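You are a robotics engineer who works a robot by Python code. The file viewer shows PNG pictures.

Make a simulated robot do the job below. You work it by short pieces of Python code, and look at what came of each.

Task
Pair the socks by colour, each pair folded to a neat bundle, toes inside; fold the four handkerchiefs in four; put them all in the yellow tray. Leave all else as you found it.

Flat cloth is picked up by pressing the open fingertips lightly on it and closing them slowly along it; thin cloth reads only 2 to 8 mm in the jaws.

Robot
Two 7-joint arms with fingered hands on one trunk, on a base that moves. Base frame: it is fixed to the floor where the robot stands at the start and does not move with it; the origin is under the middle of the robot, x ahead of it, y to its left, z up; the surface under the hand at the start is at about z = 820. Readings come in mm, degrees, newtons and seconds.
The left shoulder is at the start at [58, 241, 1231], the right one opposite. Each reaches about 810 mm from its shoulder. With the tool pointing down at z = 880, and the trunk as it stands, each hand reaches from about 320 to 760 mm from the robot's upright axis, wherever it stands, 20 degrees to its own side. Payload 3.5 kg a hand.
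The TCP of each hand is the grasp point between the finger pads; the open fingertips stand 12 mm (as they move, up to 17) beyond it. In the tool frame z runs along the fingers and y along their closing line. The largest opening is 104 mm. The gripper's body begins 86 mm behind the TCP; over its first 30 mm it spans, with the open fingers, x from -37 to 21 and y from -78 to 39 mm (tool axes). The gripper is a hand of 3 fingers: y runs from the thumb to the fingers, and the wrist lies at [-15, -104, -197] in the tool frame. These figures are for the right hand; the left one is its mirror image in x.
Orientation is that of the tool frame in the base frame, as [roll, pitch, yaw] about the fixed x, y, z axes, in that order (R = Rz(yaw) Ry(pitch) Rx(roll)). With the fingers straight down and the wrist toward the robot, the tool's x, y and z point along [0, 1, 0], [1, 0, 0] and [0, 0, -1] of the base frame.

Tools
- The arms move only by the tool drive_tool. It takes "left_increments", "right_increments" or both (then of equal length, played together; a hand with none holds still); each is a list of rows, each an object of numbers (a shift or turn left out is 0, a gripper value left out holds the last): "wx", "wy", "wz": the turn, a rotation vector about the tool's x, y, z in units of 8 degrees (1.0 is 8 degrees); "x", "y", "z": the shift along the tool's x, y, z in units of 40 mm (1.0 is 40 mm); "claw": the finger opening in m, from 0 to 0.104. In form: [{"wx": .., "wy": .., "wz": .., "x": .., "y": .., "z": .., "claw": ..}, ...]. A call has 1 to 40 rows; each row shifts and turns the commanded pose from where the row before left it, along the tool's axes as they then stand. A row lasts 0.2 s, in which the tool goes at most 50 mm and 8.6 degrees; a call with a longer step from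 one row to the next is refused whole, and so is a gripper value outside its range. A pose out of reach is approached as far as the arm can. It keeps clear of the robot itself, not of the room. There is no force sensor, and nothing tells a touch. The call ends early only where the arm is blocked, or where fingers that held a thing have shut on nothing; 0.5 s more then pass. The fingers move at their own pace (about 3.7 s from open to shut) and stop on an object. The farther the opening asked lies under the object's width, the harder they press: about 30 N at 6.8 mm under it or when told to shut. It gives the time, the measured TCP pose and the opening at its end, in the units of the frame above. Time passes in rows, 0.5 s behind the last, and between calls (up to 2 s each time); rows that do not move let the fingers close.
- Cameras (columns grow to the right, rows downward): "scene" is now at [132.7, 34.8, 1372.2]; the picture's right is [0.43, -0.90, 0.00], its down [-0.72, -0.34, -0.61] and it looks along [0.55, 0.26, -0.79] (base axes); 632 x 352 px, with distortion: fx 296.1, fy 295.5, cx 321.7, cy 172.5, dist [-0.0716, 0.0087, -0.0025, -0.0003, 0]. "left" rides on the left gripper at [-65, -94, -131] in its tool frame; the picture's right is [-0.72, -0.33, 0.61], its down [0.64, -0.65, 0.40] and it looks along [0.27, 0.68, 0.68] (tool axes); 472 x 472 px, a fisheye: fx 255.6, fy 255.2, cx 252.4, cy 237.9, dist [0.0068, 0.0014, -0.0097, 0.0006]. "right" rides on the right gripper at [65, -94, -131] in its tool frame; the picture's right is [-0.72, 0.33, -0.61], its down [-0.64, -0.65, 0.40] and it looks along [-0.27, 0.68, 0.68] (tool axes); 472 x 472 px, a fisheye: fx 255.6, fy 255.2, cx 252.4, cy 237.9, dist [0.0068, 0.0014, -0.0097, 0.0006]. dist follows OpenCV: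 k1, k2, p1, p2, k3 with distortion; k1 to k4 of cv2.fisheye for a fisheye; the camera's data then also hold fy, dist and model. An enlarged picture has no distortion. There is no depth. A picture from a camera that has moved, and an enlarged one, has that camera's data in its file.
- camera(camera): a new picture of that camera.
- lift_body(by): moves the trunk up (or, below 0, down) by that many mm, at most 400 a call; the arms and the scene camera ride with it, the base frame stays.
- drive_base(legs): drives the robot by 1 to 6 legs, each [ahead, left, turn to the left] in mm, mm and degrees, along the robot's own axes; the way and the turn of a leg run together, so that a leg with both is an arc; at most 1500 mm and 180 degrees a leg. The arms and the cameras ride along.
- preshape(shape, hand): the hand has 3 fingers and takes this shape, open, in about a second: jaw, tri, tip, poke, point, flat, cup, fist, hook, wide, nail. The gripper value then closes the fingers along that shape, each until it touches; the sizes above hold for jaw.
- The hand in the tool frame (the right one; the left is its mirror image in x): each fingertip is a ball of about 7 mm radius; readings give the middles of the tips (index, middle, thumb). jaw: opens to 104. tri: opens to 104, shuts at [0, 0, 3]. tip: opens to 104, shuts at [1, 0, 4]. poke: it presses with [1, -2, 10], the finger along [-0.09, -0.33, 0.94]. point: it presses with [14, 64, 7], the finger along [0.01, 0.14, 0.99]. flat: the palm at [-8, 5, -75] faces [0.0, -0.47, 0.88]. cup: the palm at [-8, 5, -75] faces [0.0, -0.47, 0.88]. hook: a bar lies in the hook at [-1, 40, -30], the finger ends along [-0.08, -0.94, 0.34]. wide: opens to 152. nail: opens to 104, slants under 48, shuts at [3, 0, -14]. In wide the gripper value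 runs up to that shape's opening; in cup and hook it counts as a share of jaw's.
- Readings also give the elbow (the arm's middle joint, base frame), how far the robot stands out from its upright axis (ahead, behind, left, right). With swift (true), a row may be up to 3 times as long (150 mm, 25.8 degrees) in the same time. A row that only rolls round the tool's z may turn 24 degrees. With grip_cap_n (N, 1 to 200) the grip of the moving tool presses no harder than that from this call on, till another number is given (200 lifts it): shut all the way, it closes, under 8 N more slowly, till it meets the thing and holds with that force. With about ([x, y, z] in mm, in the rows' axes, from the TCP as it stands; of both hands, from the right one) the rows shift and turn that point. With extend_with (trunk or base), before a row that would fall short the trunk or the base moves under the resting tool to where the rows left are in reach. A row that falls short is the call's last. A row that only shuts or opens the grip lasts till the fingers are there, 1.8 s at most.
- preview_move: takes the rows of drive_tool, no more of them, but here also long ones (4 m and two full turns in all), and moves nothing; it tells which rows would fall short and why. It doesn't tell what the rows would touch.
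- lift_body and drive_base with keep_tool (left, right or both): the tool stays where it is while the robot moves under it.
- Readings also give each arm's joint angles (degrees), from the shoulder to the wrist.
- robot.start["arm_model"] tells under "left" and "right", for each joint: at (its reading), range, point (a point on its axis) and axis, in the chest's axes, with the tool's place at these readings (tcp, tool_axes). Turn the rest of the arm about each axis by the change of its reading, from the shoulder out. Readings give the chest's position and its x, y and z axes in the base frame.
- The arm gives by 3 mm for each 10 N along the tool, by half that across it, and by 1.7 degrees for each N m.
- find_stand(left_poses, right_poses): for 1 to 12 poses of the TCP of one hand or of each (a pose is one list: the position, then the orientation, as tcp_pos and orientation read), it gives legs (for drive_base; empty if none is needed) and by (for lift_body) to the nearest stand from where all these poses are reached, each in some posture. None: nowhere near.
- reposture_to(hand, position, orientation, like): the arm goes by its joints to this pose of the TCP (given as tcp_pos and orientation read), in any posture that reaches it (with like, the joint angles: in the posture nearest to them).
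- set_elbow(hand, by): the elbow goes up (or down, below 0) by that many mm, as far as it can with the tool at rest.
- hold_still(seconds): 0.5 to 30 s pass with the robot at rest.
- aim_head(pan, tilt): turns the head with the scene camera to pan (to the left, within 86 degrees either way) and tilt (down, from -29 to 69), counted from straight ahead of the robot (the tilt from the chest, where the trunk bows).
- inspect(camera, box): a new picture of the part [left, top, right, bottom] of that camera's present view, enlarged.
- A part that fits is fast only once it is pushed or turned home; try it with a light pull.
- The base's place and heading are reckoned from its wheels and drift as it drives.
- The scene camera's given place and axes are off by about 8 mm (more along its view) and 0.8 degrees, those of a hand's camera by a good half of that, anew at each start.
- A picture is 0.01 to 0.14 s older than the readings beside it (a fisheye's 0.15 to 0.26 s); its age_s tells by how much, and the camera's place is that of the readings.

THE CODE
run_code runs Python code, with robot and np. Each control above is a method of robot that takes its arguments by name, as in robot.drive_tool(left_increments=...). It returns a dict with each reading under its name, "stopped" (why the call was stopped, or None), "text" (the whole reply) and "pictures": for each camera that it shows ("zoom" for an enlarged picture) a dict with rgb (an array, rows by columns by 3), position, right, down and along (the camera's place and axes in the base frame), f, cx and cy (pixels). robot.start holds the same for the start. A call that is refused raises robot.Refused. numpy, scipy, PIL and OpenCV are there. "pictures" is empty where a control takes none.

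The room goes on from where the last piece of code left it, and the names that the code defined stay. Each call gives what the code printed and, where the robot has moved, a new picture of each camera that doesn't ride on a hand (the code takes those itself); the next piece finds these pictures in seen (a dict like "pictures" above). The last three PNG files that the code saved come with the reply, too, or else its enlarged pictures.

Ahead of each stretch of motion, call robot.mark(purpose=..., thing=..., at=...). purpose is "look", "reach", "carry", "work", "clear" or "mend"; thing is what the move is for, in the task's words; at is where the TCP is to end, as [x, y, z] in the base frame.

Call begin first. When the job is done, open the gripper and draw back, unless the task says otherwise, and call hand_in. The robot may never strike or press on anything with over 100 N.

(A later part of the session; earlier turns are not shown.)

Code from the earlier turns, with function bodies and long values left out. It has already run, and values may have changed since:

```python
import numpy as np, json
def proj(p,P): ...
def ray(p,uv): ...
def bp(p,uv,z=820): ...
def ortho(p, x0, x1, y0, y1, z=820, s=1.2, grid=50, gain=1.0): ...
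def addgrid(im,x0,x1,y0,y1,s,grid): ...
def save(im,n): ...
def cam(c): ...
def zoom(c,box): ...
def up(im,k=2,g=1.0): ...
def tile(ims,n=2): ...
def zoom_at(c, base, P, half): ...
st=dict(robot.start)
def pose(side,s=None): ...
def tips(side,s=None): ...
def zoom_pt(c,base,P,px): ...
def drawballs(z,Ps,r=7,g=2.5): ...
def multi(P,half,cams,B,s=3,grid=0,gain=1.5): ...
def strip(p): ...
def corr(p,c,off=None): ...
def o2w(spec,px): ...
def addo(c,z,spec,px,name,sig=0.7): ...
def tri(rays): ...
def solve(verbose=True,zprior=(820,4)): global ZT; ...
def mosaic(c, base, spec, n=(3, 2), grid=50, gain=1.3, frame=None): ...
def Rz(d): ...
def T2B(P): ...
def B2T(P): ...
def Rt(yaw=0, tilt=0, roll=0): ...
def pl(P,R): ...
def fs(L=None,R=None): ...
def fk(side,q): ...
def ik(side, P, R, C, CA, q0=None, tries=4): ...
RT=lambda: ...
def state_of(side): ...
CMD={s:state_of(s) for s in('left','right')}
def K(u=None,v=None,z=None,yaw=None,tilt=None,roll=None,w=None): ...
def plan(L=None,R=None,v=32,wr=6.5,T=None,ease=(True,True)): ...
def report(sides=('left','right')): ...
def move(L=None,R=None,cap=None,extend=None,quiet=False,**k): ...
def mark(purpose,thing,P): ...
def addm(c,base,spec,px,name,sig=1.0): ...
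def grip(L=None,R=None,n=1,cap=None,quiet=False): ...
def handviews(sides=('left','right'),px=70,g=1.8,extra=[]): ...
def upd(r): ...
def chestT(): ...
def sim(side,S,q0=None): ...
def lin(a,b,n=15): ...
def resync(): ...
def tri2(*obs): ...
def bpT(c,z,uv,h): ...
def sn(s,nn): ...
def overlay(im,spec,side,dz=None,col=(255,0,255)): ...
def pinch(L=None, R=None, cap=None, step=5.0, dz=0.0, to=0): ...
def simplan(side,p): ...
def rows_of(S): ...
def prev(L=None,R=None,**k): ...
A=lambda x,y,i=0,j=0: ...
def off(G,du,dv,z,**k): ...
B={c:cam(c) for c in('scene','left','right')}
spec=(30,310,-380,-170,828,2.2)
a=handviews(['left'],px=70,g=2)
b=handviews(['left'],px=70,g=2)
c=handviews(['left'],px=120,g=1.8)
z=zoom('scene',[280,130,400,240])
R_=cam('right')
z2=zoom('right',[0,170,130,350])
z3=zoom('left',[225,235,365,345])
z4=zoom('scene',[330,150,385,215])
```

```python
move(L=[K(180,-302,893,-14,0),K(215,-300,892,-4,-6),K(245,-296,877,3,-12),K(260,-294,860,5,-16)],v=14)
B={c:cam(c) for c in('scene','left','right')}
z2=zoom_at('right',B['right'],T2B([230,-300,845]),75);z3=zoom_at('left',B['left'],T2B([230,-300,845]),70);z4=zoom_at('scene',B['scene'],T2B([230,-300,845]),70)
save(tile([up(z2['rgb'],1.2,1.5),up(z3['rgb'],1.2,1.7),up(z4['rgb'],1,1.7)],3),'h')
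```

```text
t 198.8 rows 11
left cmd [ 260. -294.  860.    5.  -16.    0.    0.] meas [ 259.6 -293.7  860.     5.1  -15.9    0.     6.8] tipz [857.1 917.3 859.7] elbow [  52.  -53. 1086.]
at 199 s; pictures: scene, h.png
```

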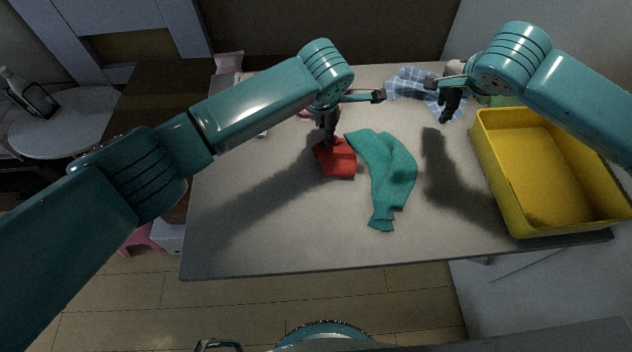

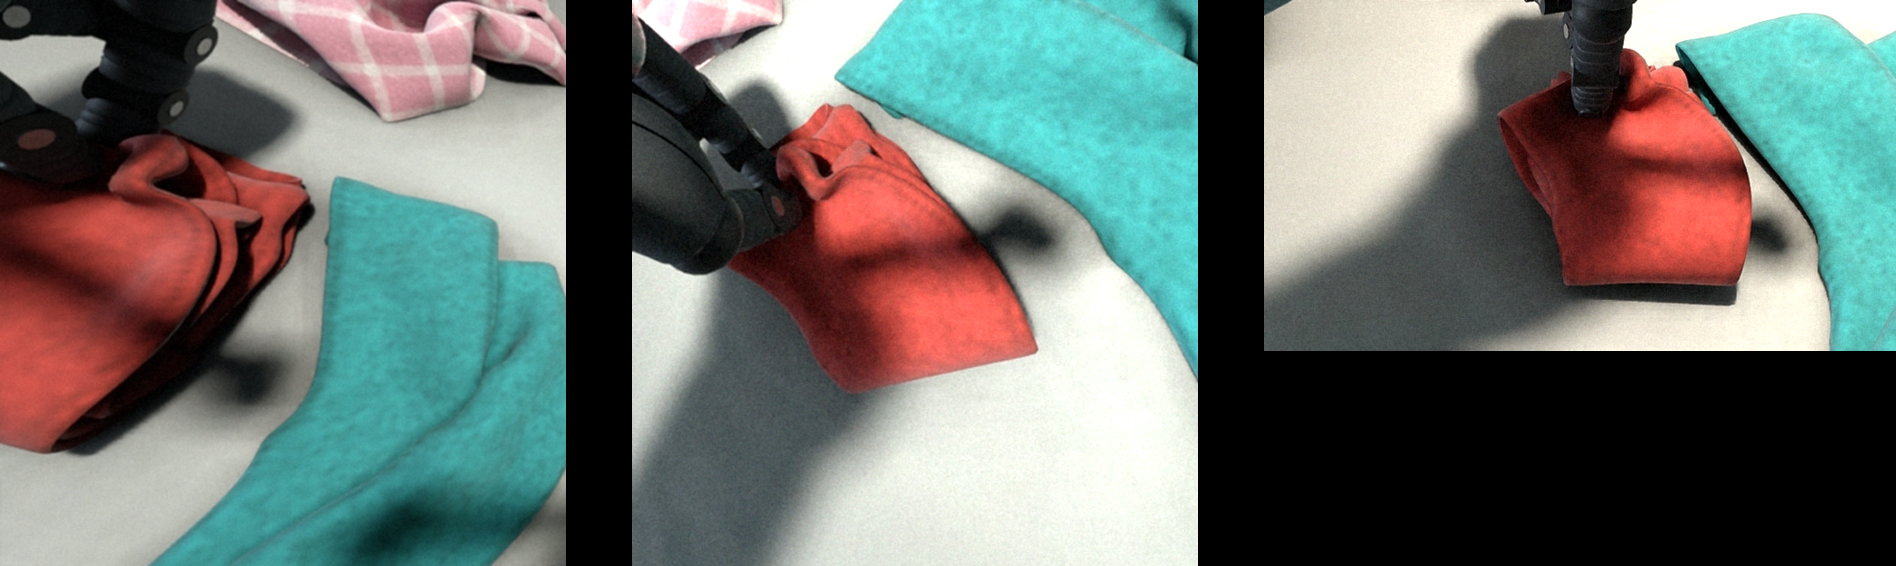

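```python
move(L=[K(261,-300,851)],v=8,quiet=True)
grip(L=26,quiet=True)
mark('clear','red bundle',[220,-130,930])
move(L=[K(268,-299,880,3,-12),K(220,-130,930,-30,0)],v=[12,32])
B={c:cam(c) for c in('scene','left','right')}
spec=(160,320,-380,-220,835,3.2)
save(np.hstack([mosaic(c,B[c],spec,n=(1,1),frame=T2B,gain=1.3,grid=20) for c in B]),'o')
z2=zoom_at('right',B['right'],T2B([230,-300,845]),60);z3=zoom_at('left',B['left'],T2B([230,-300,845]),60)
save(tile([up(z2['rgb'],1.2,1.4),up(z3['rgb'],1.2,1.4)],2),'h')
```

```text
t 203.6 rows 10
left cmd [ 220. -130.  930.  -30.    0.    0.   26.] meas [ 219.2 -129.6  930.4  -29.9   -0.    -0.    27.6] tipz [926.  978.2 927.2] elbow [   4.  182. 1131.]
at 204 s; pictures: scene, o.png, h.png
```

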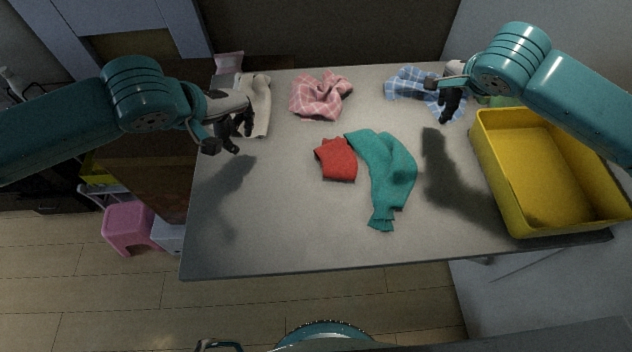

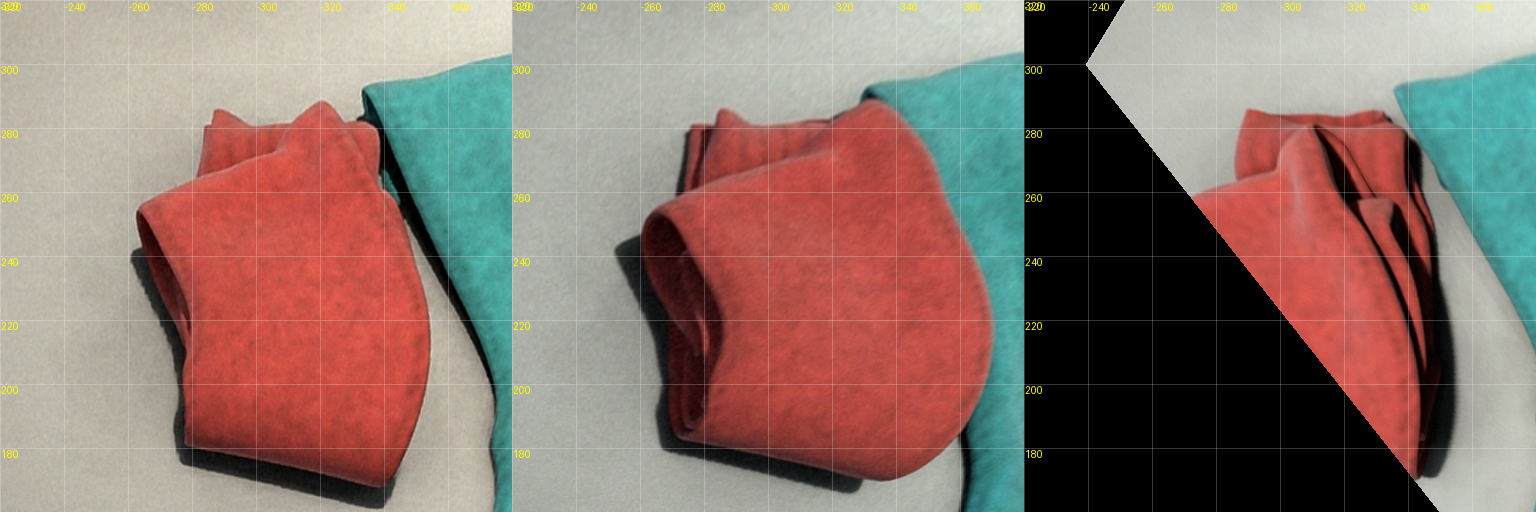

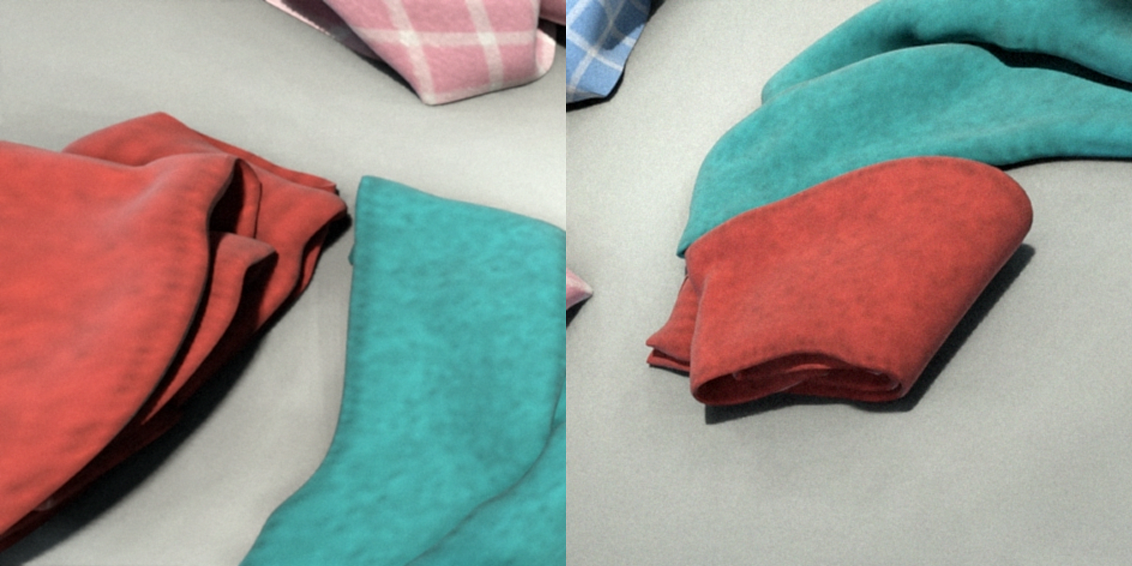

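```python
def clearance(side,S):
    # rough: least v of the hand's body, wrist and camera
    pts=[([-15,-104,-197],62),([65,-94,-131],28),([-37,39,-86],0),([-37,-78,-116],0),([21,39,-116],0),([0,45,-55],12)]
    m=1e9
    for s in S:
        R=Rt(*s[3:6])
        for p,r in pts: m=min(m,(s[:3]+R@np.array(p))[1]-r)
    return round(m)
for yaw,roll in((-15,-10),(-25,-15),(-10,-20)):
    kf=[K(250,-304,880,0,-10,0,36),K(z=832),K(235,-310,930,0,0),K(150,-520,1000,-15,0,-5),K(70,-700,995,yaw,0,roll),K(55,-780,930),K(100,-788,840)]
    prev(R=kf);print(clearance('right',plan(R=kf)['right'][1]))
```

```text
33 rows ['every row is in reach']
right max err 5.3 elbow v min -792.0 end [-198. -791. 1224.] q [ 37.  93. -73. 109.  22. -35.  75.]
-819
33 rows ['every row is in reach']
right max err 5.1 elbow v min -791.0 end [-186. -790. 1205.] q [ 32.  89. -66. 111.  22. -52.  79.]
-817
33 rows ['right hand would fall short: row 24 (row 24: joint 4 at its end (1 is at the shoulder); short by 33.0 mm and 3.0 degrees; another posture of the arm reaches the last pose; with extend_with the robot looks for a place from which the rows are in reach)']
  at right [  89. -647.  998.  -11.    0.  -17.]
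right max err 9.9 elbow v min -792.0 end [-192. -791. 1213.] q [ 39.  91. -75. 112.  15. -44.  71.]
-800
at 204 s; pictures: scene
```

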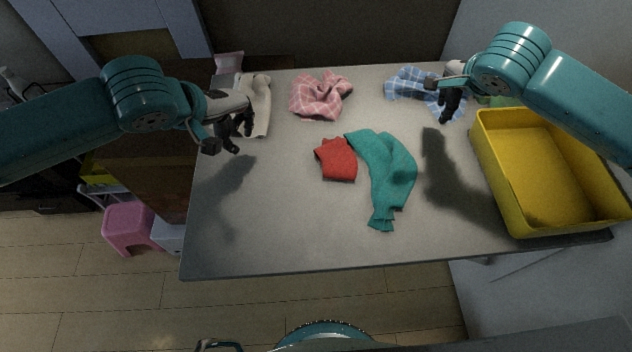

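```python
mark('reach','red bundle',[250,-304,832])
upd(robot.drive_base(legs=[[0,35,0]]));resync();print(B2T(list(st['robot x, y, heading'][:2])+[0]),st['robot x, y, heading'])
move(L=[K(200,-40,935,-30)],R=[K(250,-304,893,0,-10,0,36)],v=28)
B={c:cam(c) for c in('scene','left','right')}
spec=(160,320,-380,-220,828,3.2)
save(np.hstack([overlay(mosaic(c,B[c],spec,n=(1,1),frame=T2B,gain=1.5,grid=20),spec,'right') for c in B]),'o')
save(mosaic('scene',B['scene'],(-30,600,-940,30,819,1.3),n=(4,2),frame=T2B,grid=50),'s')
```

```text
[-267.14 -214.67    0.  ] [90.4, 226.7, 15.7]
t 206.8 rows 8
left cmd [200.  -40.  935.  -30.   -0.   -0.1  26. ] meas [200.  -40.8 934.9 -30.   -0.   -0.1  27.6] tipz [930.5 982.7 931.7] elbow [ -35.  259. 1145.]
right cmd [ 250. -304.  893.    0.  -10.    0.   36.] meas [ 249.6 -304.8  893.    -0.   -10.2   -0.2   35.8] tipz [885.  941.1 894.2] elbow [  23. -545. 1062.]
at 207 s; pictures: scene, o.png, s.png
```

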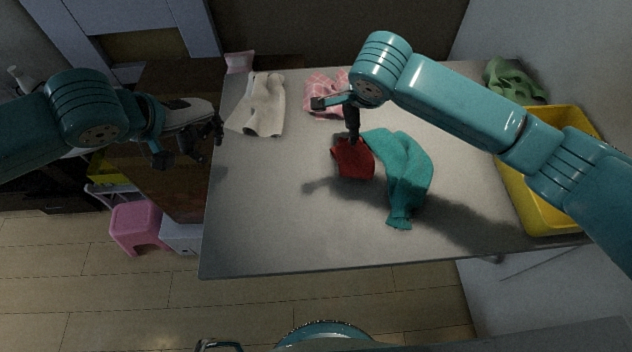

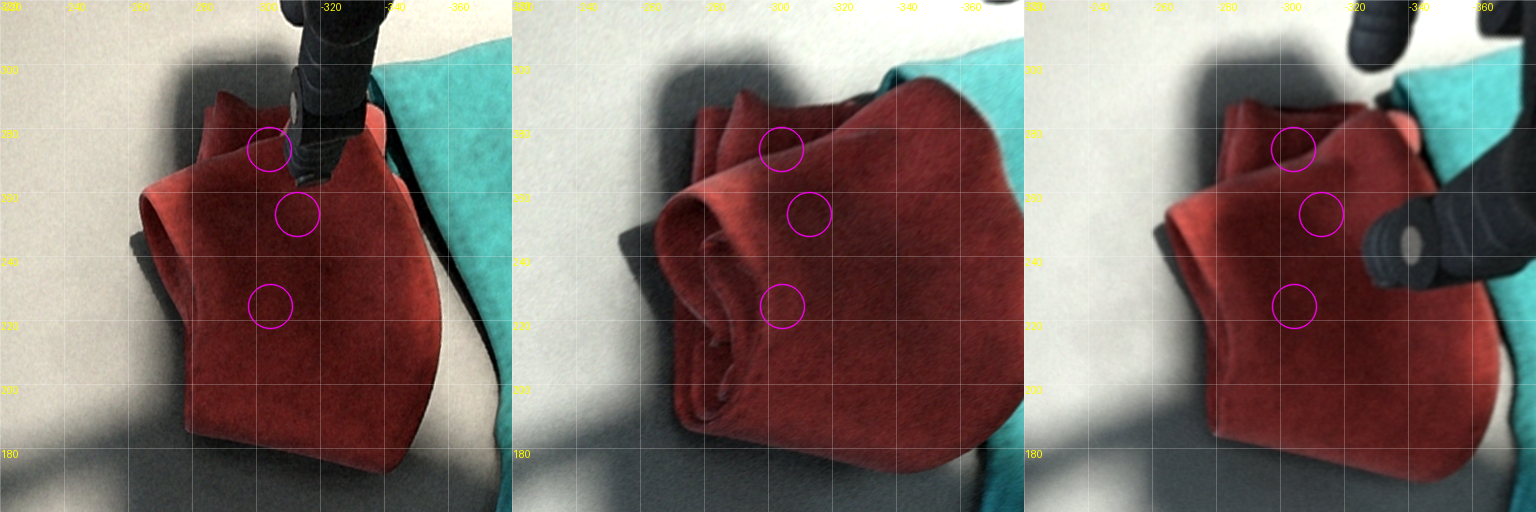

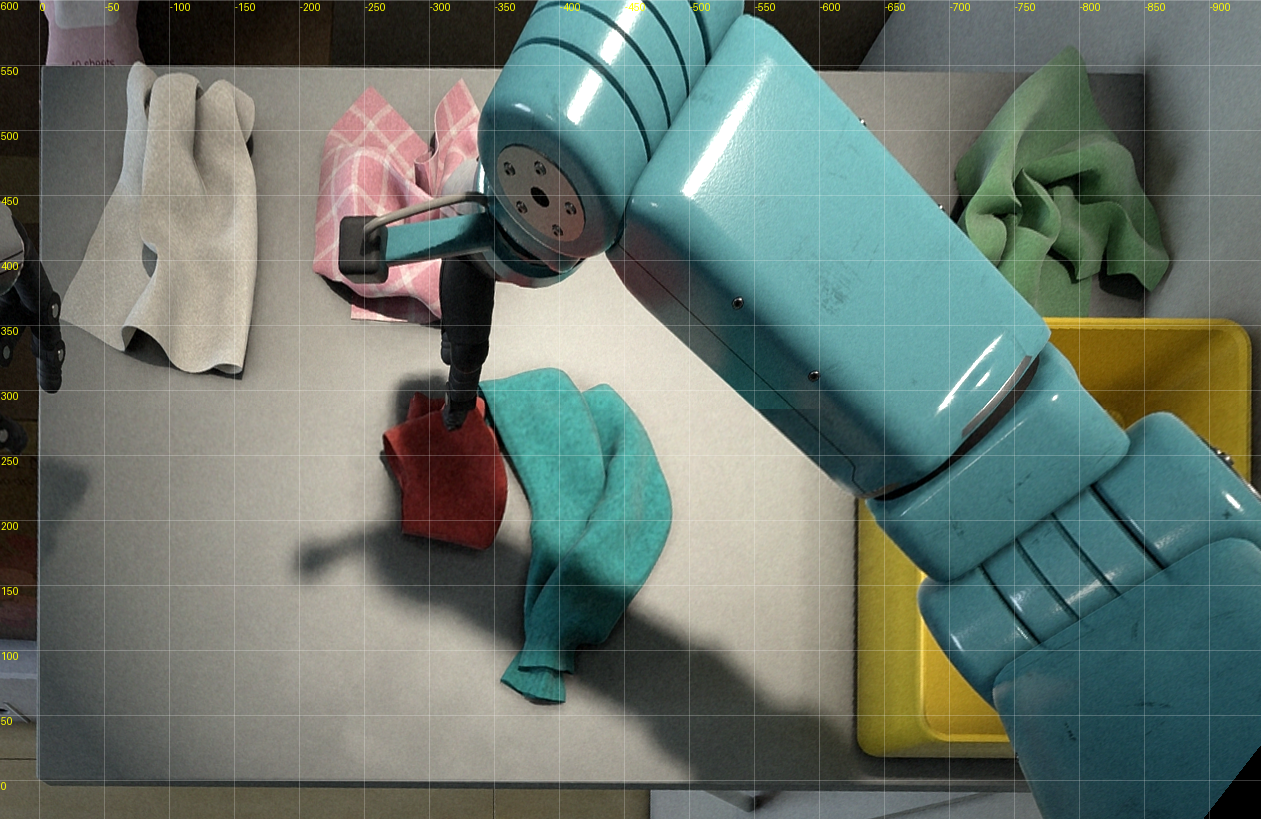

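```python
move(R=[K(253,-307,855),K(z=835)],v=[16,10])
a=handviews(['right'],px=80,g=2.2);z0=zoom_at('left',B['left'],T2B([245,-305,845]),60)
pinch(R=-0.6,dz=-4,cap=25)
b=handviews(['right'],px=80,g=2.2);z1=zoom_at('left',B['left'],T2B([245,-305,845]),60)
mark('carry','red bundle',[100,-788,840])
move(R=[K(236,-307,850,0,-6),K(222,-307,885,0,0)],v=13)
c=handviews(['right'],px=110,g=2.2);z2=zoom_at('left',B['left'],T2B([225,-305,860]),60)
save(tile([a[1],b[1],c[1]]+[up(z['rgb'],1,1.8) for z in(z0,z1,z2)],3),'h')
```

```text
t 208.5 rows 6
right cmd [ 253. -307.  835.    0.  -10.    0.   36.] meas [ 253.4 -307.   838.3   -0.   -10.1   -0.1   36.6] tipz [830.  886.4 840. ] elbow [  10. -539. 1043.]
t 210.9
right cmd [ 242.2 -307.   831.     0.   -10.     0.     0. ] meas [ 245.4 -305.9  837.3    0.1   -9.7    0.1    8.8] tipz [834.4 896.1 837.9] elbow [   5. -543. 1040.]
t 212.9 rows 6
right cmd [ 222. -307.  885.    0.    0.    0.    0.] meas [ 222.4 -307.9  885.4   -0.     0.1   -0.     3.6] tipz [882.5 944.5 885.4] elbow [  -6. -571. 1042.]
at 213 s; pictures: scene, h.png
```

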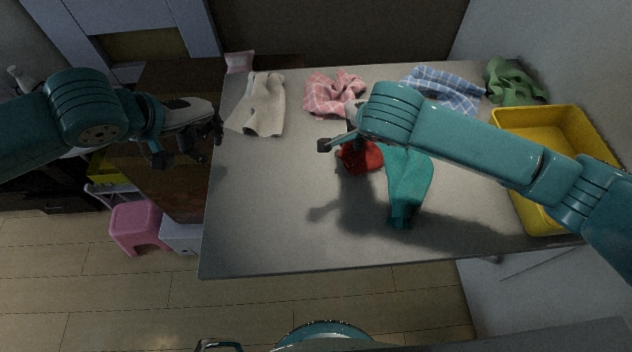

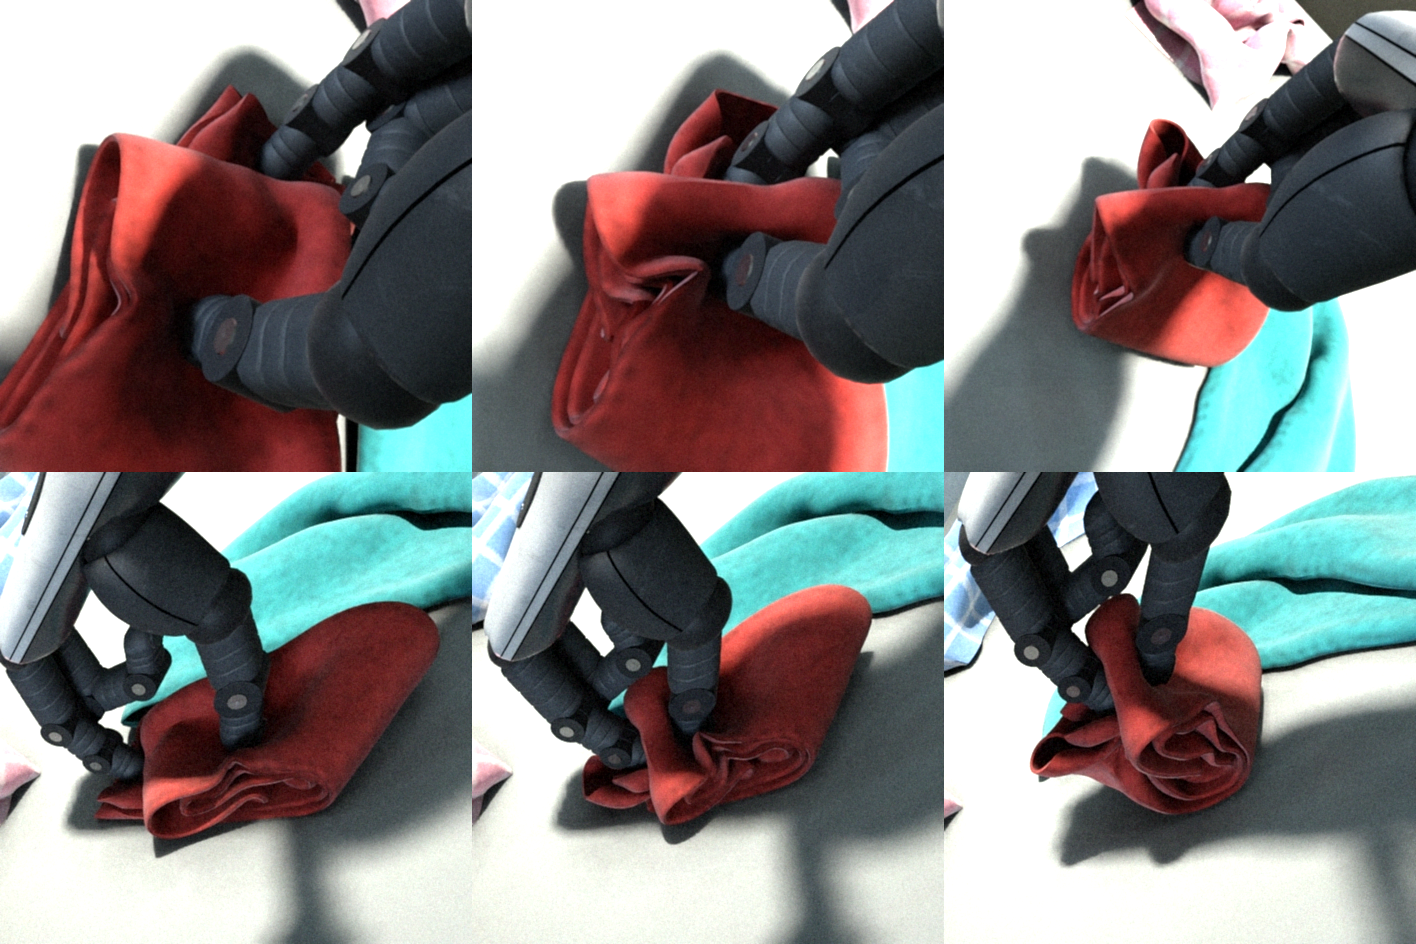

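```python
move(R=[K(208,-312,935)],v=14)
c=handviews(['right'],px=110,g=2.2);z2=zoom_at('left',B['left'],T2B([208,-310,895]),65)
save(tile([c[1],up(z2['rgb'],1,1.8)],3),'h');print(st['right_fingertips'])
```

```text
t 214.7 rows 6
right cmd [ 208. -312.  935.    0.    0.    0.    0.] meas [ 208.1 -312.6  934.7   -0.     0.1   -0.     3.6] tipz [931.8 993.8 934.7] elbow [   4. -579. 1058.]
[[3.1, 5.0, 2.9], [-7.8, -3.3, -59.1], [-6.8, -7.3, 0.0]]
at 215 s; pictures: scene, h.png
```

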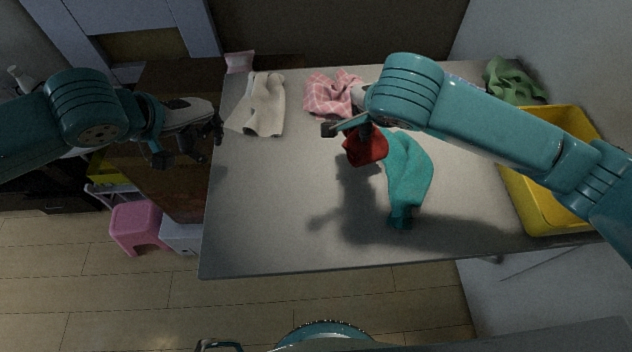

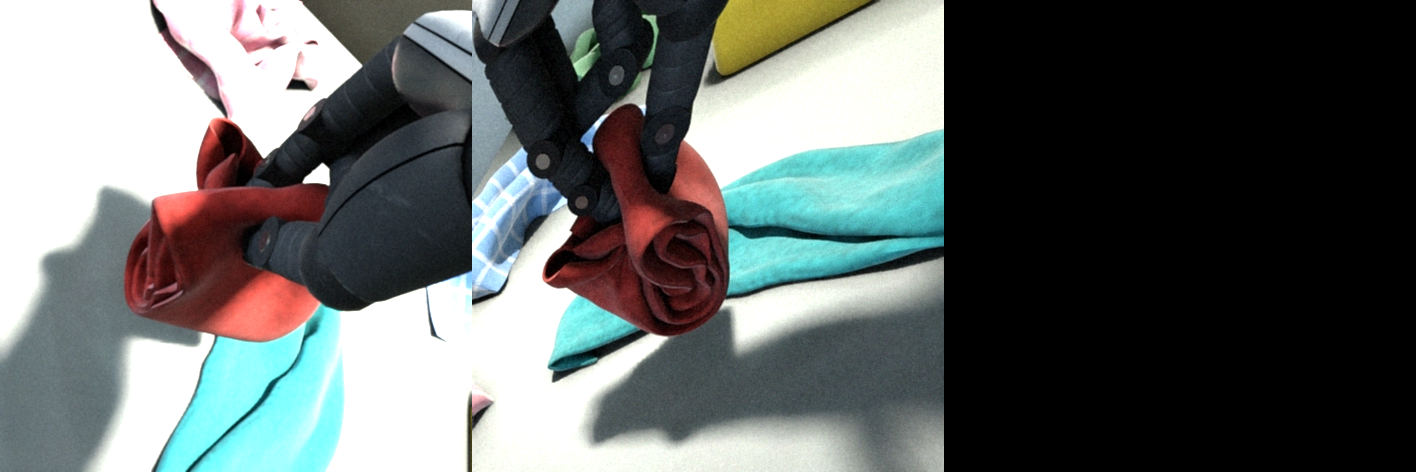

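```python
kf=[K(190,-400,972,-4),K(120,-640,980,-12,0,-5),K(75,-775,962,-14,0,-8),K(68,-784,915)]
prev(R=kf+[K(82,-786,862),K(102,-786,838)]);print(clearance('right',plan(R=kf)['right'][1]))
move(R=kf,v=[24,30,26,16]);print(st['stands out'])
B={c:cam(c) for c in('scene','right')}
c=handviews(['right'],px=150,g=2.2);z2=zoom('scene',[500,100,632,250])
save(tile([c[0],c[1],up(z2['rgb'],1,1.8)],3),'h')
```

```text
21 rows ['every row is in reach']
right max err 0.4 elbow v min -756.0 end [-201. -756. 1226.] q [ 38.  93. -75. 101.  29. -25.  68.]
-817
t 219.7 rows 23
right cmd [  68. -784.  915.  -14.    0.   -8.    0.] meas [  68.5 -784.4  914.9  -13.9    0.1   -8.     3.4] tipz [911.6 974.5 915.8] elbow [-241. -748. 1296.]
[520.0, 240.0, 540.0, 600.0]
at 220 s; pictures: scene, h.png
```

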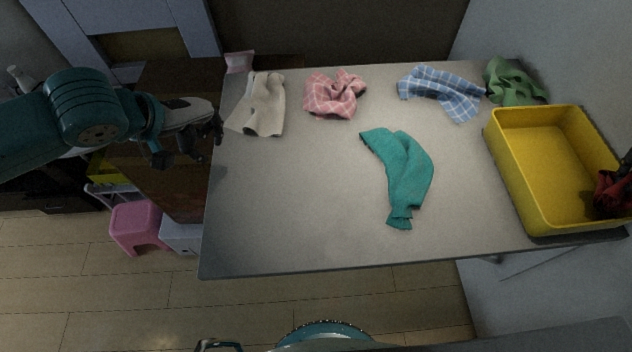

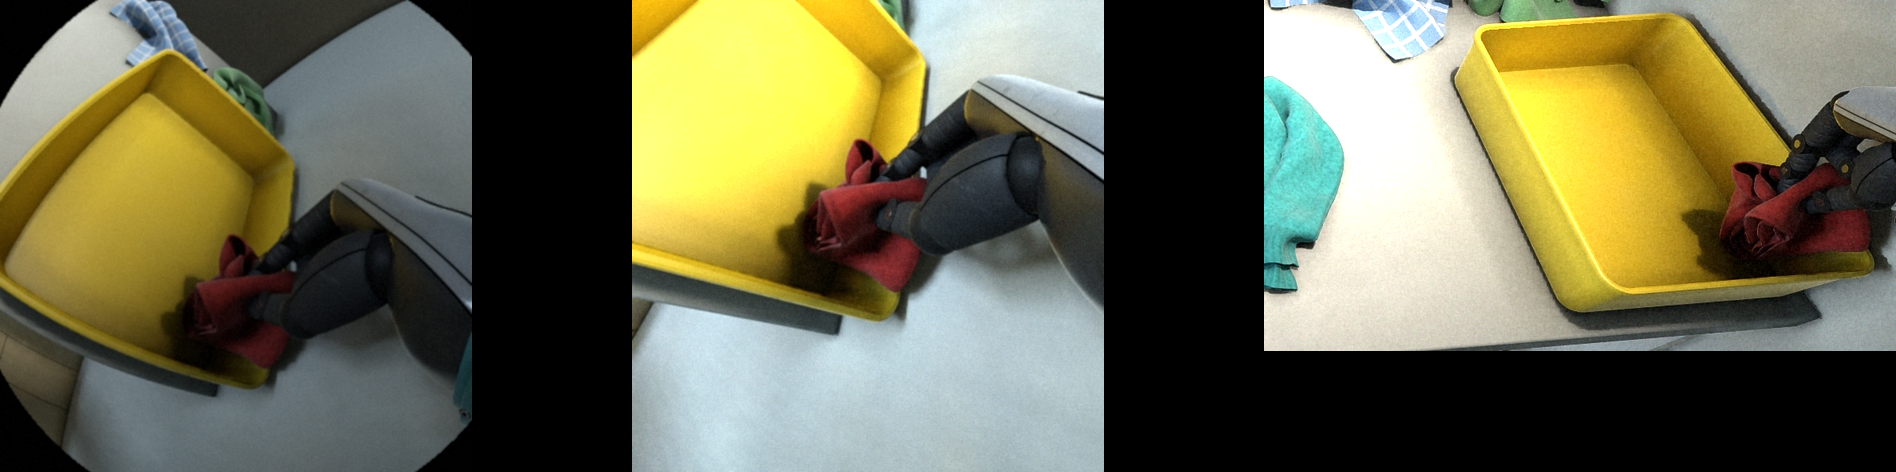

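```python
move(R=[K(76,-778,885,-12),K(90,-778,860,-9,-4,-7),K(106,-779,843,-8,-8,-6)],v=12)
a=handviews(['right'],px=120,g=2.2);z1=zoom('scene',[530,150,632,240])
mark('clear','red bundle',[130,-740,930])
pinch(R=-0.9,to=36,step=6)
def safe(f,*a,**k):
    try: return f(*a,**k)
    except RuntimeError as e: print('ERR',e)
grip(R=40,quiet=True)
move(R=[K(124,-778,875),K(150,-735,935,-14,0,-3)],v=[12,20])
B={c:cam(c) for c in('scene','right')}
z2=zoom('scene',[530,150,632,240])
spec=(0,200,-880,-680,835,2.4)
save(tile([a[1],up(z1['rgb'],1,1.8),up(z2['rgb'],1,1.8)]+[mosaic(c,B[c],spec,n=(1,1),frame=T2B,gain=1.8,grid=20) for c in B],3),'h')
```

```text
t 222.3 rows 9
right cmd [ 106. -779.  843.   -8.   -8.   -6.    0.] meas [ 106.7 -780.   845.    -8.    -8.1   -6.     3.4] tipz [841.1 904.5 846.7] elbow [-193. -755. 1221.]
t 224.0
right cmd [ 122.  -781.3  843.    -8.    -8.    -6.    36. ] meas [ 122.7 -781.2  843.6   -7.9   -8.2   -5.9   41.4] tipz [835.9 891.8 845.6] elbow [-185. -754. 1208.]
t 227.7 rows 8
right cmd [ 150. -735.  935.  -14.    0.   -3.   40.] meas [ 150.1 -735.6  935.5  -14.    -0.    -2.9   41.2] tipz [931.2 983.3 932.2] elbow [-205. -756. 1249.]
at 228 s; pictures: scene, h.png
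```

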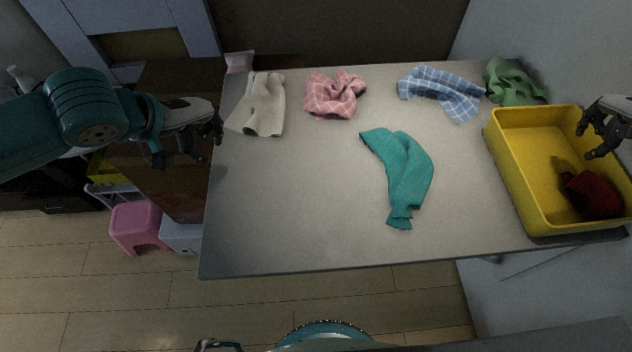

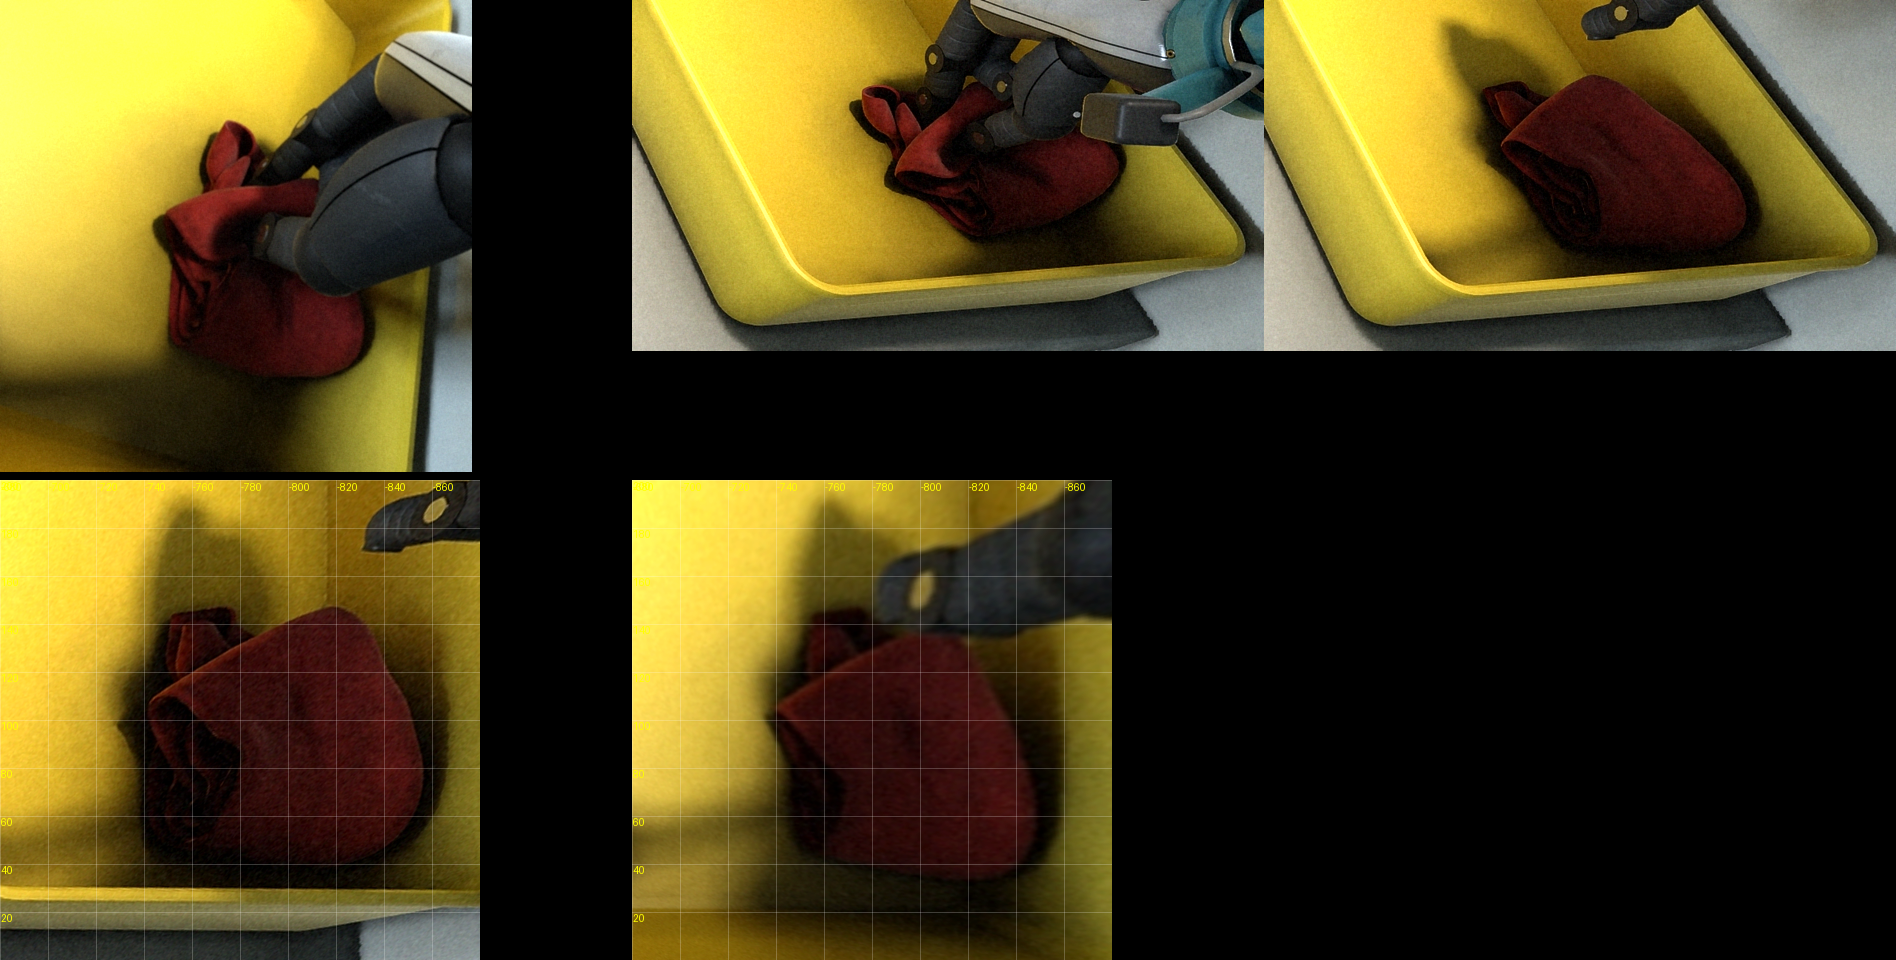

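```python
kf=[K(110,-388,885,-22,6,0,27)]
prev(L=kf+[K(z=834),K(150,-370,950),K(235,-300,1110,-50,15)])
mark('reach','teal sock, cuff',[105,-392,834])
move(L=kf,R=[K(200,-600,950,10,0,0,30)],v=30)
B={c:cam(c) for c in('scene','left','right')}
spec=(40,200,-480,-340,828,3.4)
save(np.hstack([overlay(mosaic(c,B[c],spec,n=(1,1),frame=T2B,gain=1.6,grid=20),spec,'left') for c in B]),'o')
za=zoom_at('left',B['left'],T2B([100,-400,830]),45);zb=zoom_at('right',B['right'],T2B([100,-400,830]),45)
save(tile([up(z['rgb'],1.3,1.8) for z in(za,zb)],2),'h')
```

```text
25 rows ['every row is in reach']
t 230.9 rows 14
left cmd [ 110. -388.  885.  -22.    6.    0.   27.] meas [ 109.6 -388.9  885.7  -22.2    5.9    0.3   27.6] tipz [883.4 932.9 880.3] elbow [  20.  -50. 1050.]
right cmd [ 200. -600.  950.   10.    0.    0.   30.] meas [ 199.8 -600.3  950.4   10.2   -0.     0.3   29.8] tipz [946.1 997.8 947.8] elbow [-153. -747. 1185.]
at 231 s; pictures: scene, o.png, h.png
```

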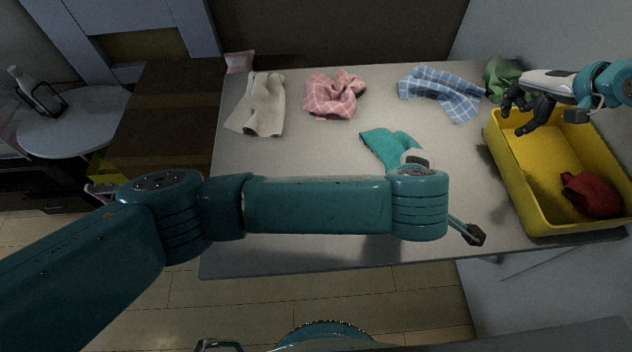

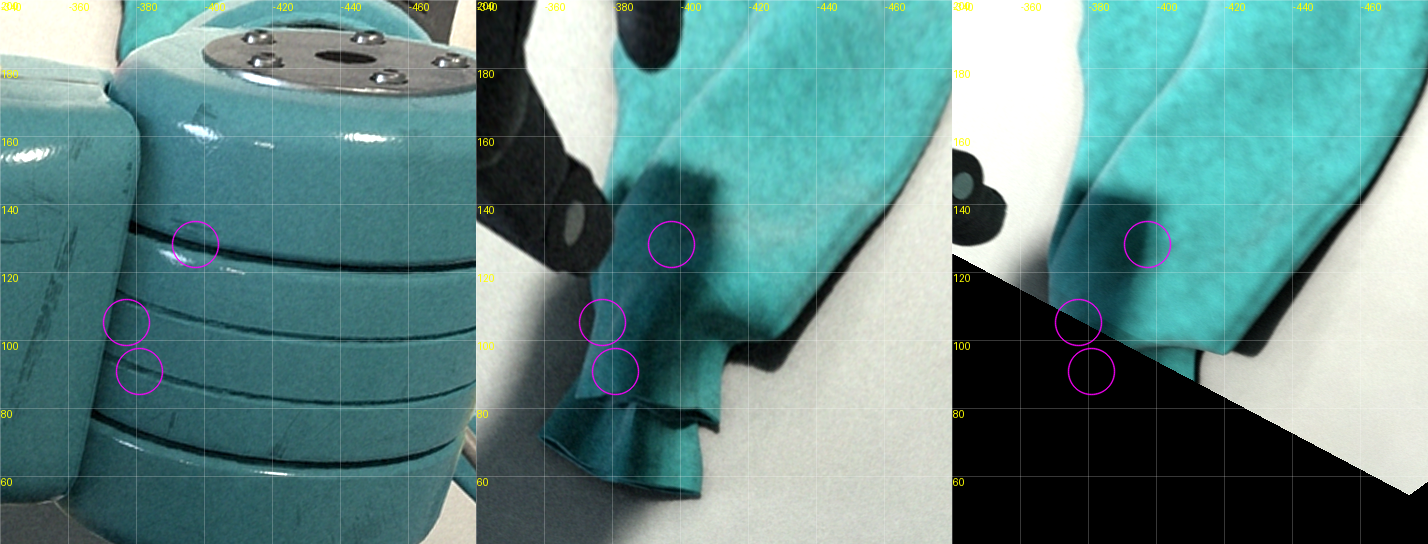

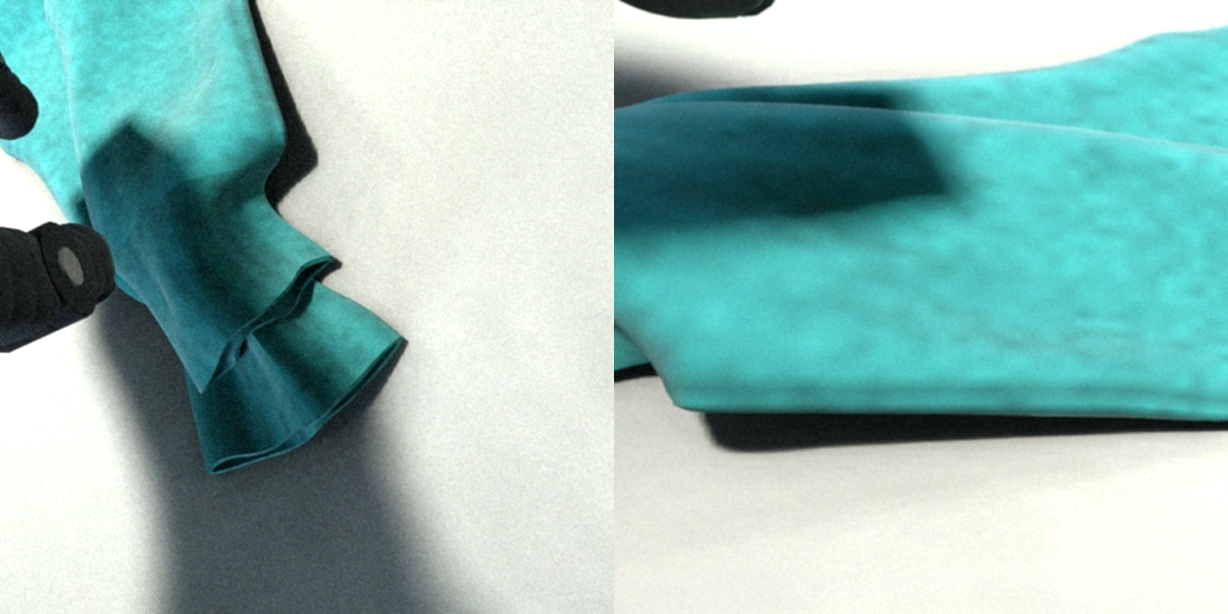

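```python
for yaw,t in((-10,20),(-25,20),(-35,15)):
    prev(L=[K(102,-420,865,yaw,t,0,20),K(z=838),K(150,-400,950,yaw,5),K(235,-300,1110,-50,15)])
```

```text
16 rows ['every row is in reach']
15 rows ['every row is in reach']
16 rows ['every row is in reach']
at 231 s; pictures: scene
```

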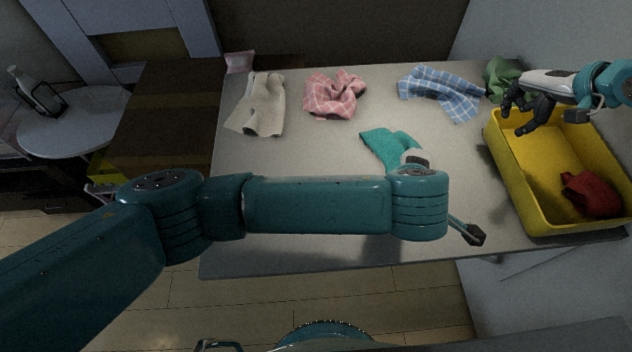

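```python
move(L=[K(102,-420,862,-8,20,0,20),K(z=838)],v=[14,10])
a=handviews(['left'],px=70,g=2)
pinch(L=0.6,cap=20)
b=handviews(['left'],px=70,g=2)
mark('mend','teal sock',[235,-300,1100])
move(L=[K(115,-425,865,-10,15),K(140,-432,915,-14,10)],v=16)
c=handviews(['left'],px=130,g=1.7);z=zoom_at('right',B['right'],T2B([160,-420,860]),80)
save(tile([a[1],b[1],c[1],up(z['rgb'],1,1.6)],4),'h')
```

```text
t 233.1 rows 7
left cmd [ 102. -420.  838.   -8.   20.    0.   20.] meas [ 101.6 -420.4  842.1   -8.    20.1    0.1   19. ] tipz [844.4 885.3 833.4] elbow [ -10. -115. 1055.]
t 234.5
left cmd [ 107.9 -420.8  838.    -8.    20.     0.     0. ] meas [ 107.9 -421.1  841.8   -8.    20.1    0.1    9.2] tipz [842.3 891.5 837.2] elbow [  -9. -115. 1056.]
t 236.4 rows 7
left cmd [ 140. -432.  915.  -14.   10.    0.    0.] meas [ 139.8 -432.5  919.1  -14.    10.2    0.     7. ] tipz [917.1 976.1 915.7] elbow [  15. -105. 1078.]
at 236 s; pictures: scene, h.png
```

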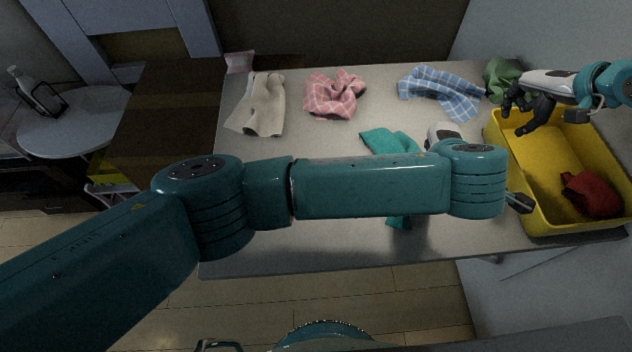

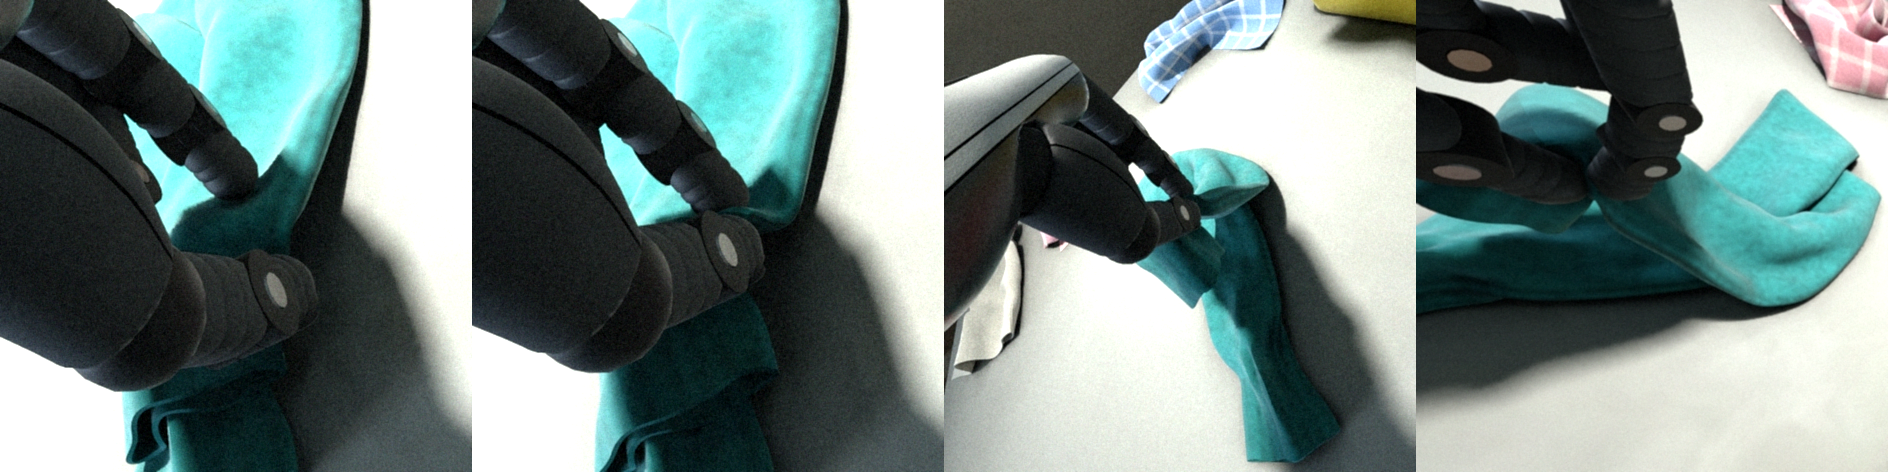

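```python
_move=move
def move(L=None,R=None,**k):
    for s,q in(('left',L),('right',R)):
        m=state_of(s)
        if q is not None and m[2]>848 and np.linalg.norm(m[:3]-CMD[s][:3])>1.5: CMD[s][:3]=m[:3]
    return _move(L,R,**k)
kf=[K(185,-455,1000,-25,10),K(230,-440,1110,-35,15),K(235,-340,1130,-45,15)]
prev(L=kf)
move(L=kf,R=[K(),K(),K()],v=26)
B={c:cam(c) for c in('scene','left','right')}
z1=zoom_at('left',B['left'],T2B([235,-340,980]),110);z2=zoom('scene',[320,30,480,190]);z3=zoom('right',[0,0,230,260])
save(tile([up(z['rgb'],1.2,1.7) for z in(z1,z3,z2)],3),'h')
```

```text
12 rows ['every row is in reach']
t 239.8 rows 14
left cmd [ 235. -340. 1130.  -45.   15.    0.    0.] meas [ 234.6 -340.7 1129.5  -45.    14.9   -0.     7. ] tipz [1128.2 1185.4 1126.2] elbow [  89.   52. 1261.]
right cmd [ 200. -600.  950.   10.    0.    0.   30.] meas [ 199.8 -600.7  950.3   10.1   -0.     0.3   29.8] tipz [946.  997.7 947.7] elbow [-154. -747. 1186.]
at 242 s; pictures: scene
```

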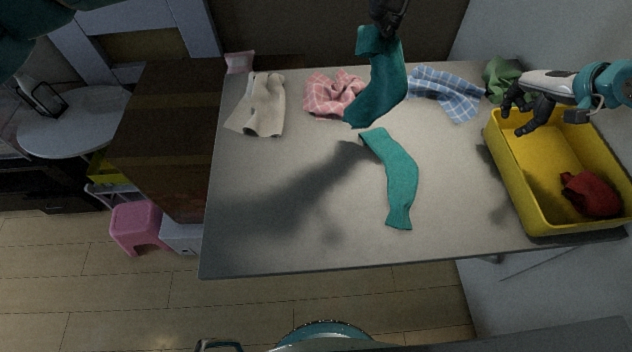

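```python
save(tile([up(z['rgb'],1.2,1.7) for z in(z1,z3,z2)],3),'h2')
spec=(40,360,-500,-300,824,2.4)
save(np.hstack([mosaic(c,B[c],spec,n=(1,2),frame=T2B,gain=1.3,grid=20) for c in B]),'o')
```

```text
at 246 s; pictures: o.png
```

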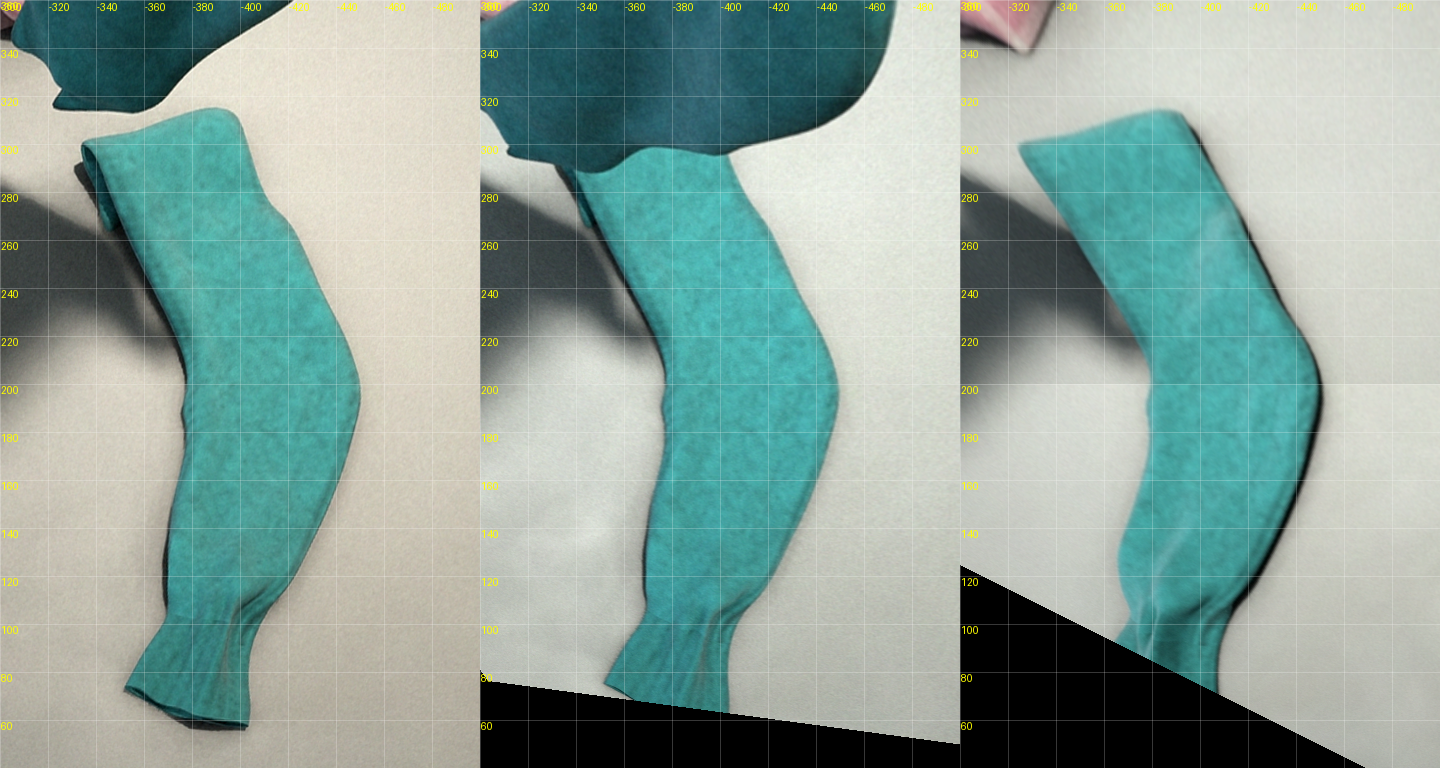

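```python
save(tile([up(z['rgb'],1,1.7) for z in(z1,z3,z2)],3),'h2')
```

```text
at 246 s; pictures: h2.png
```

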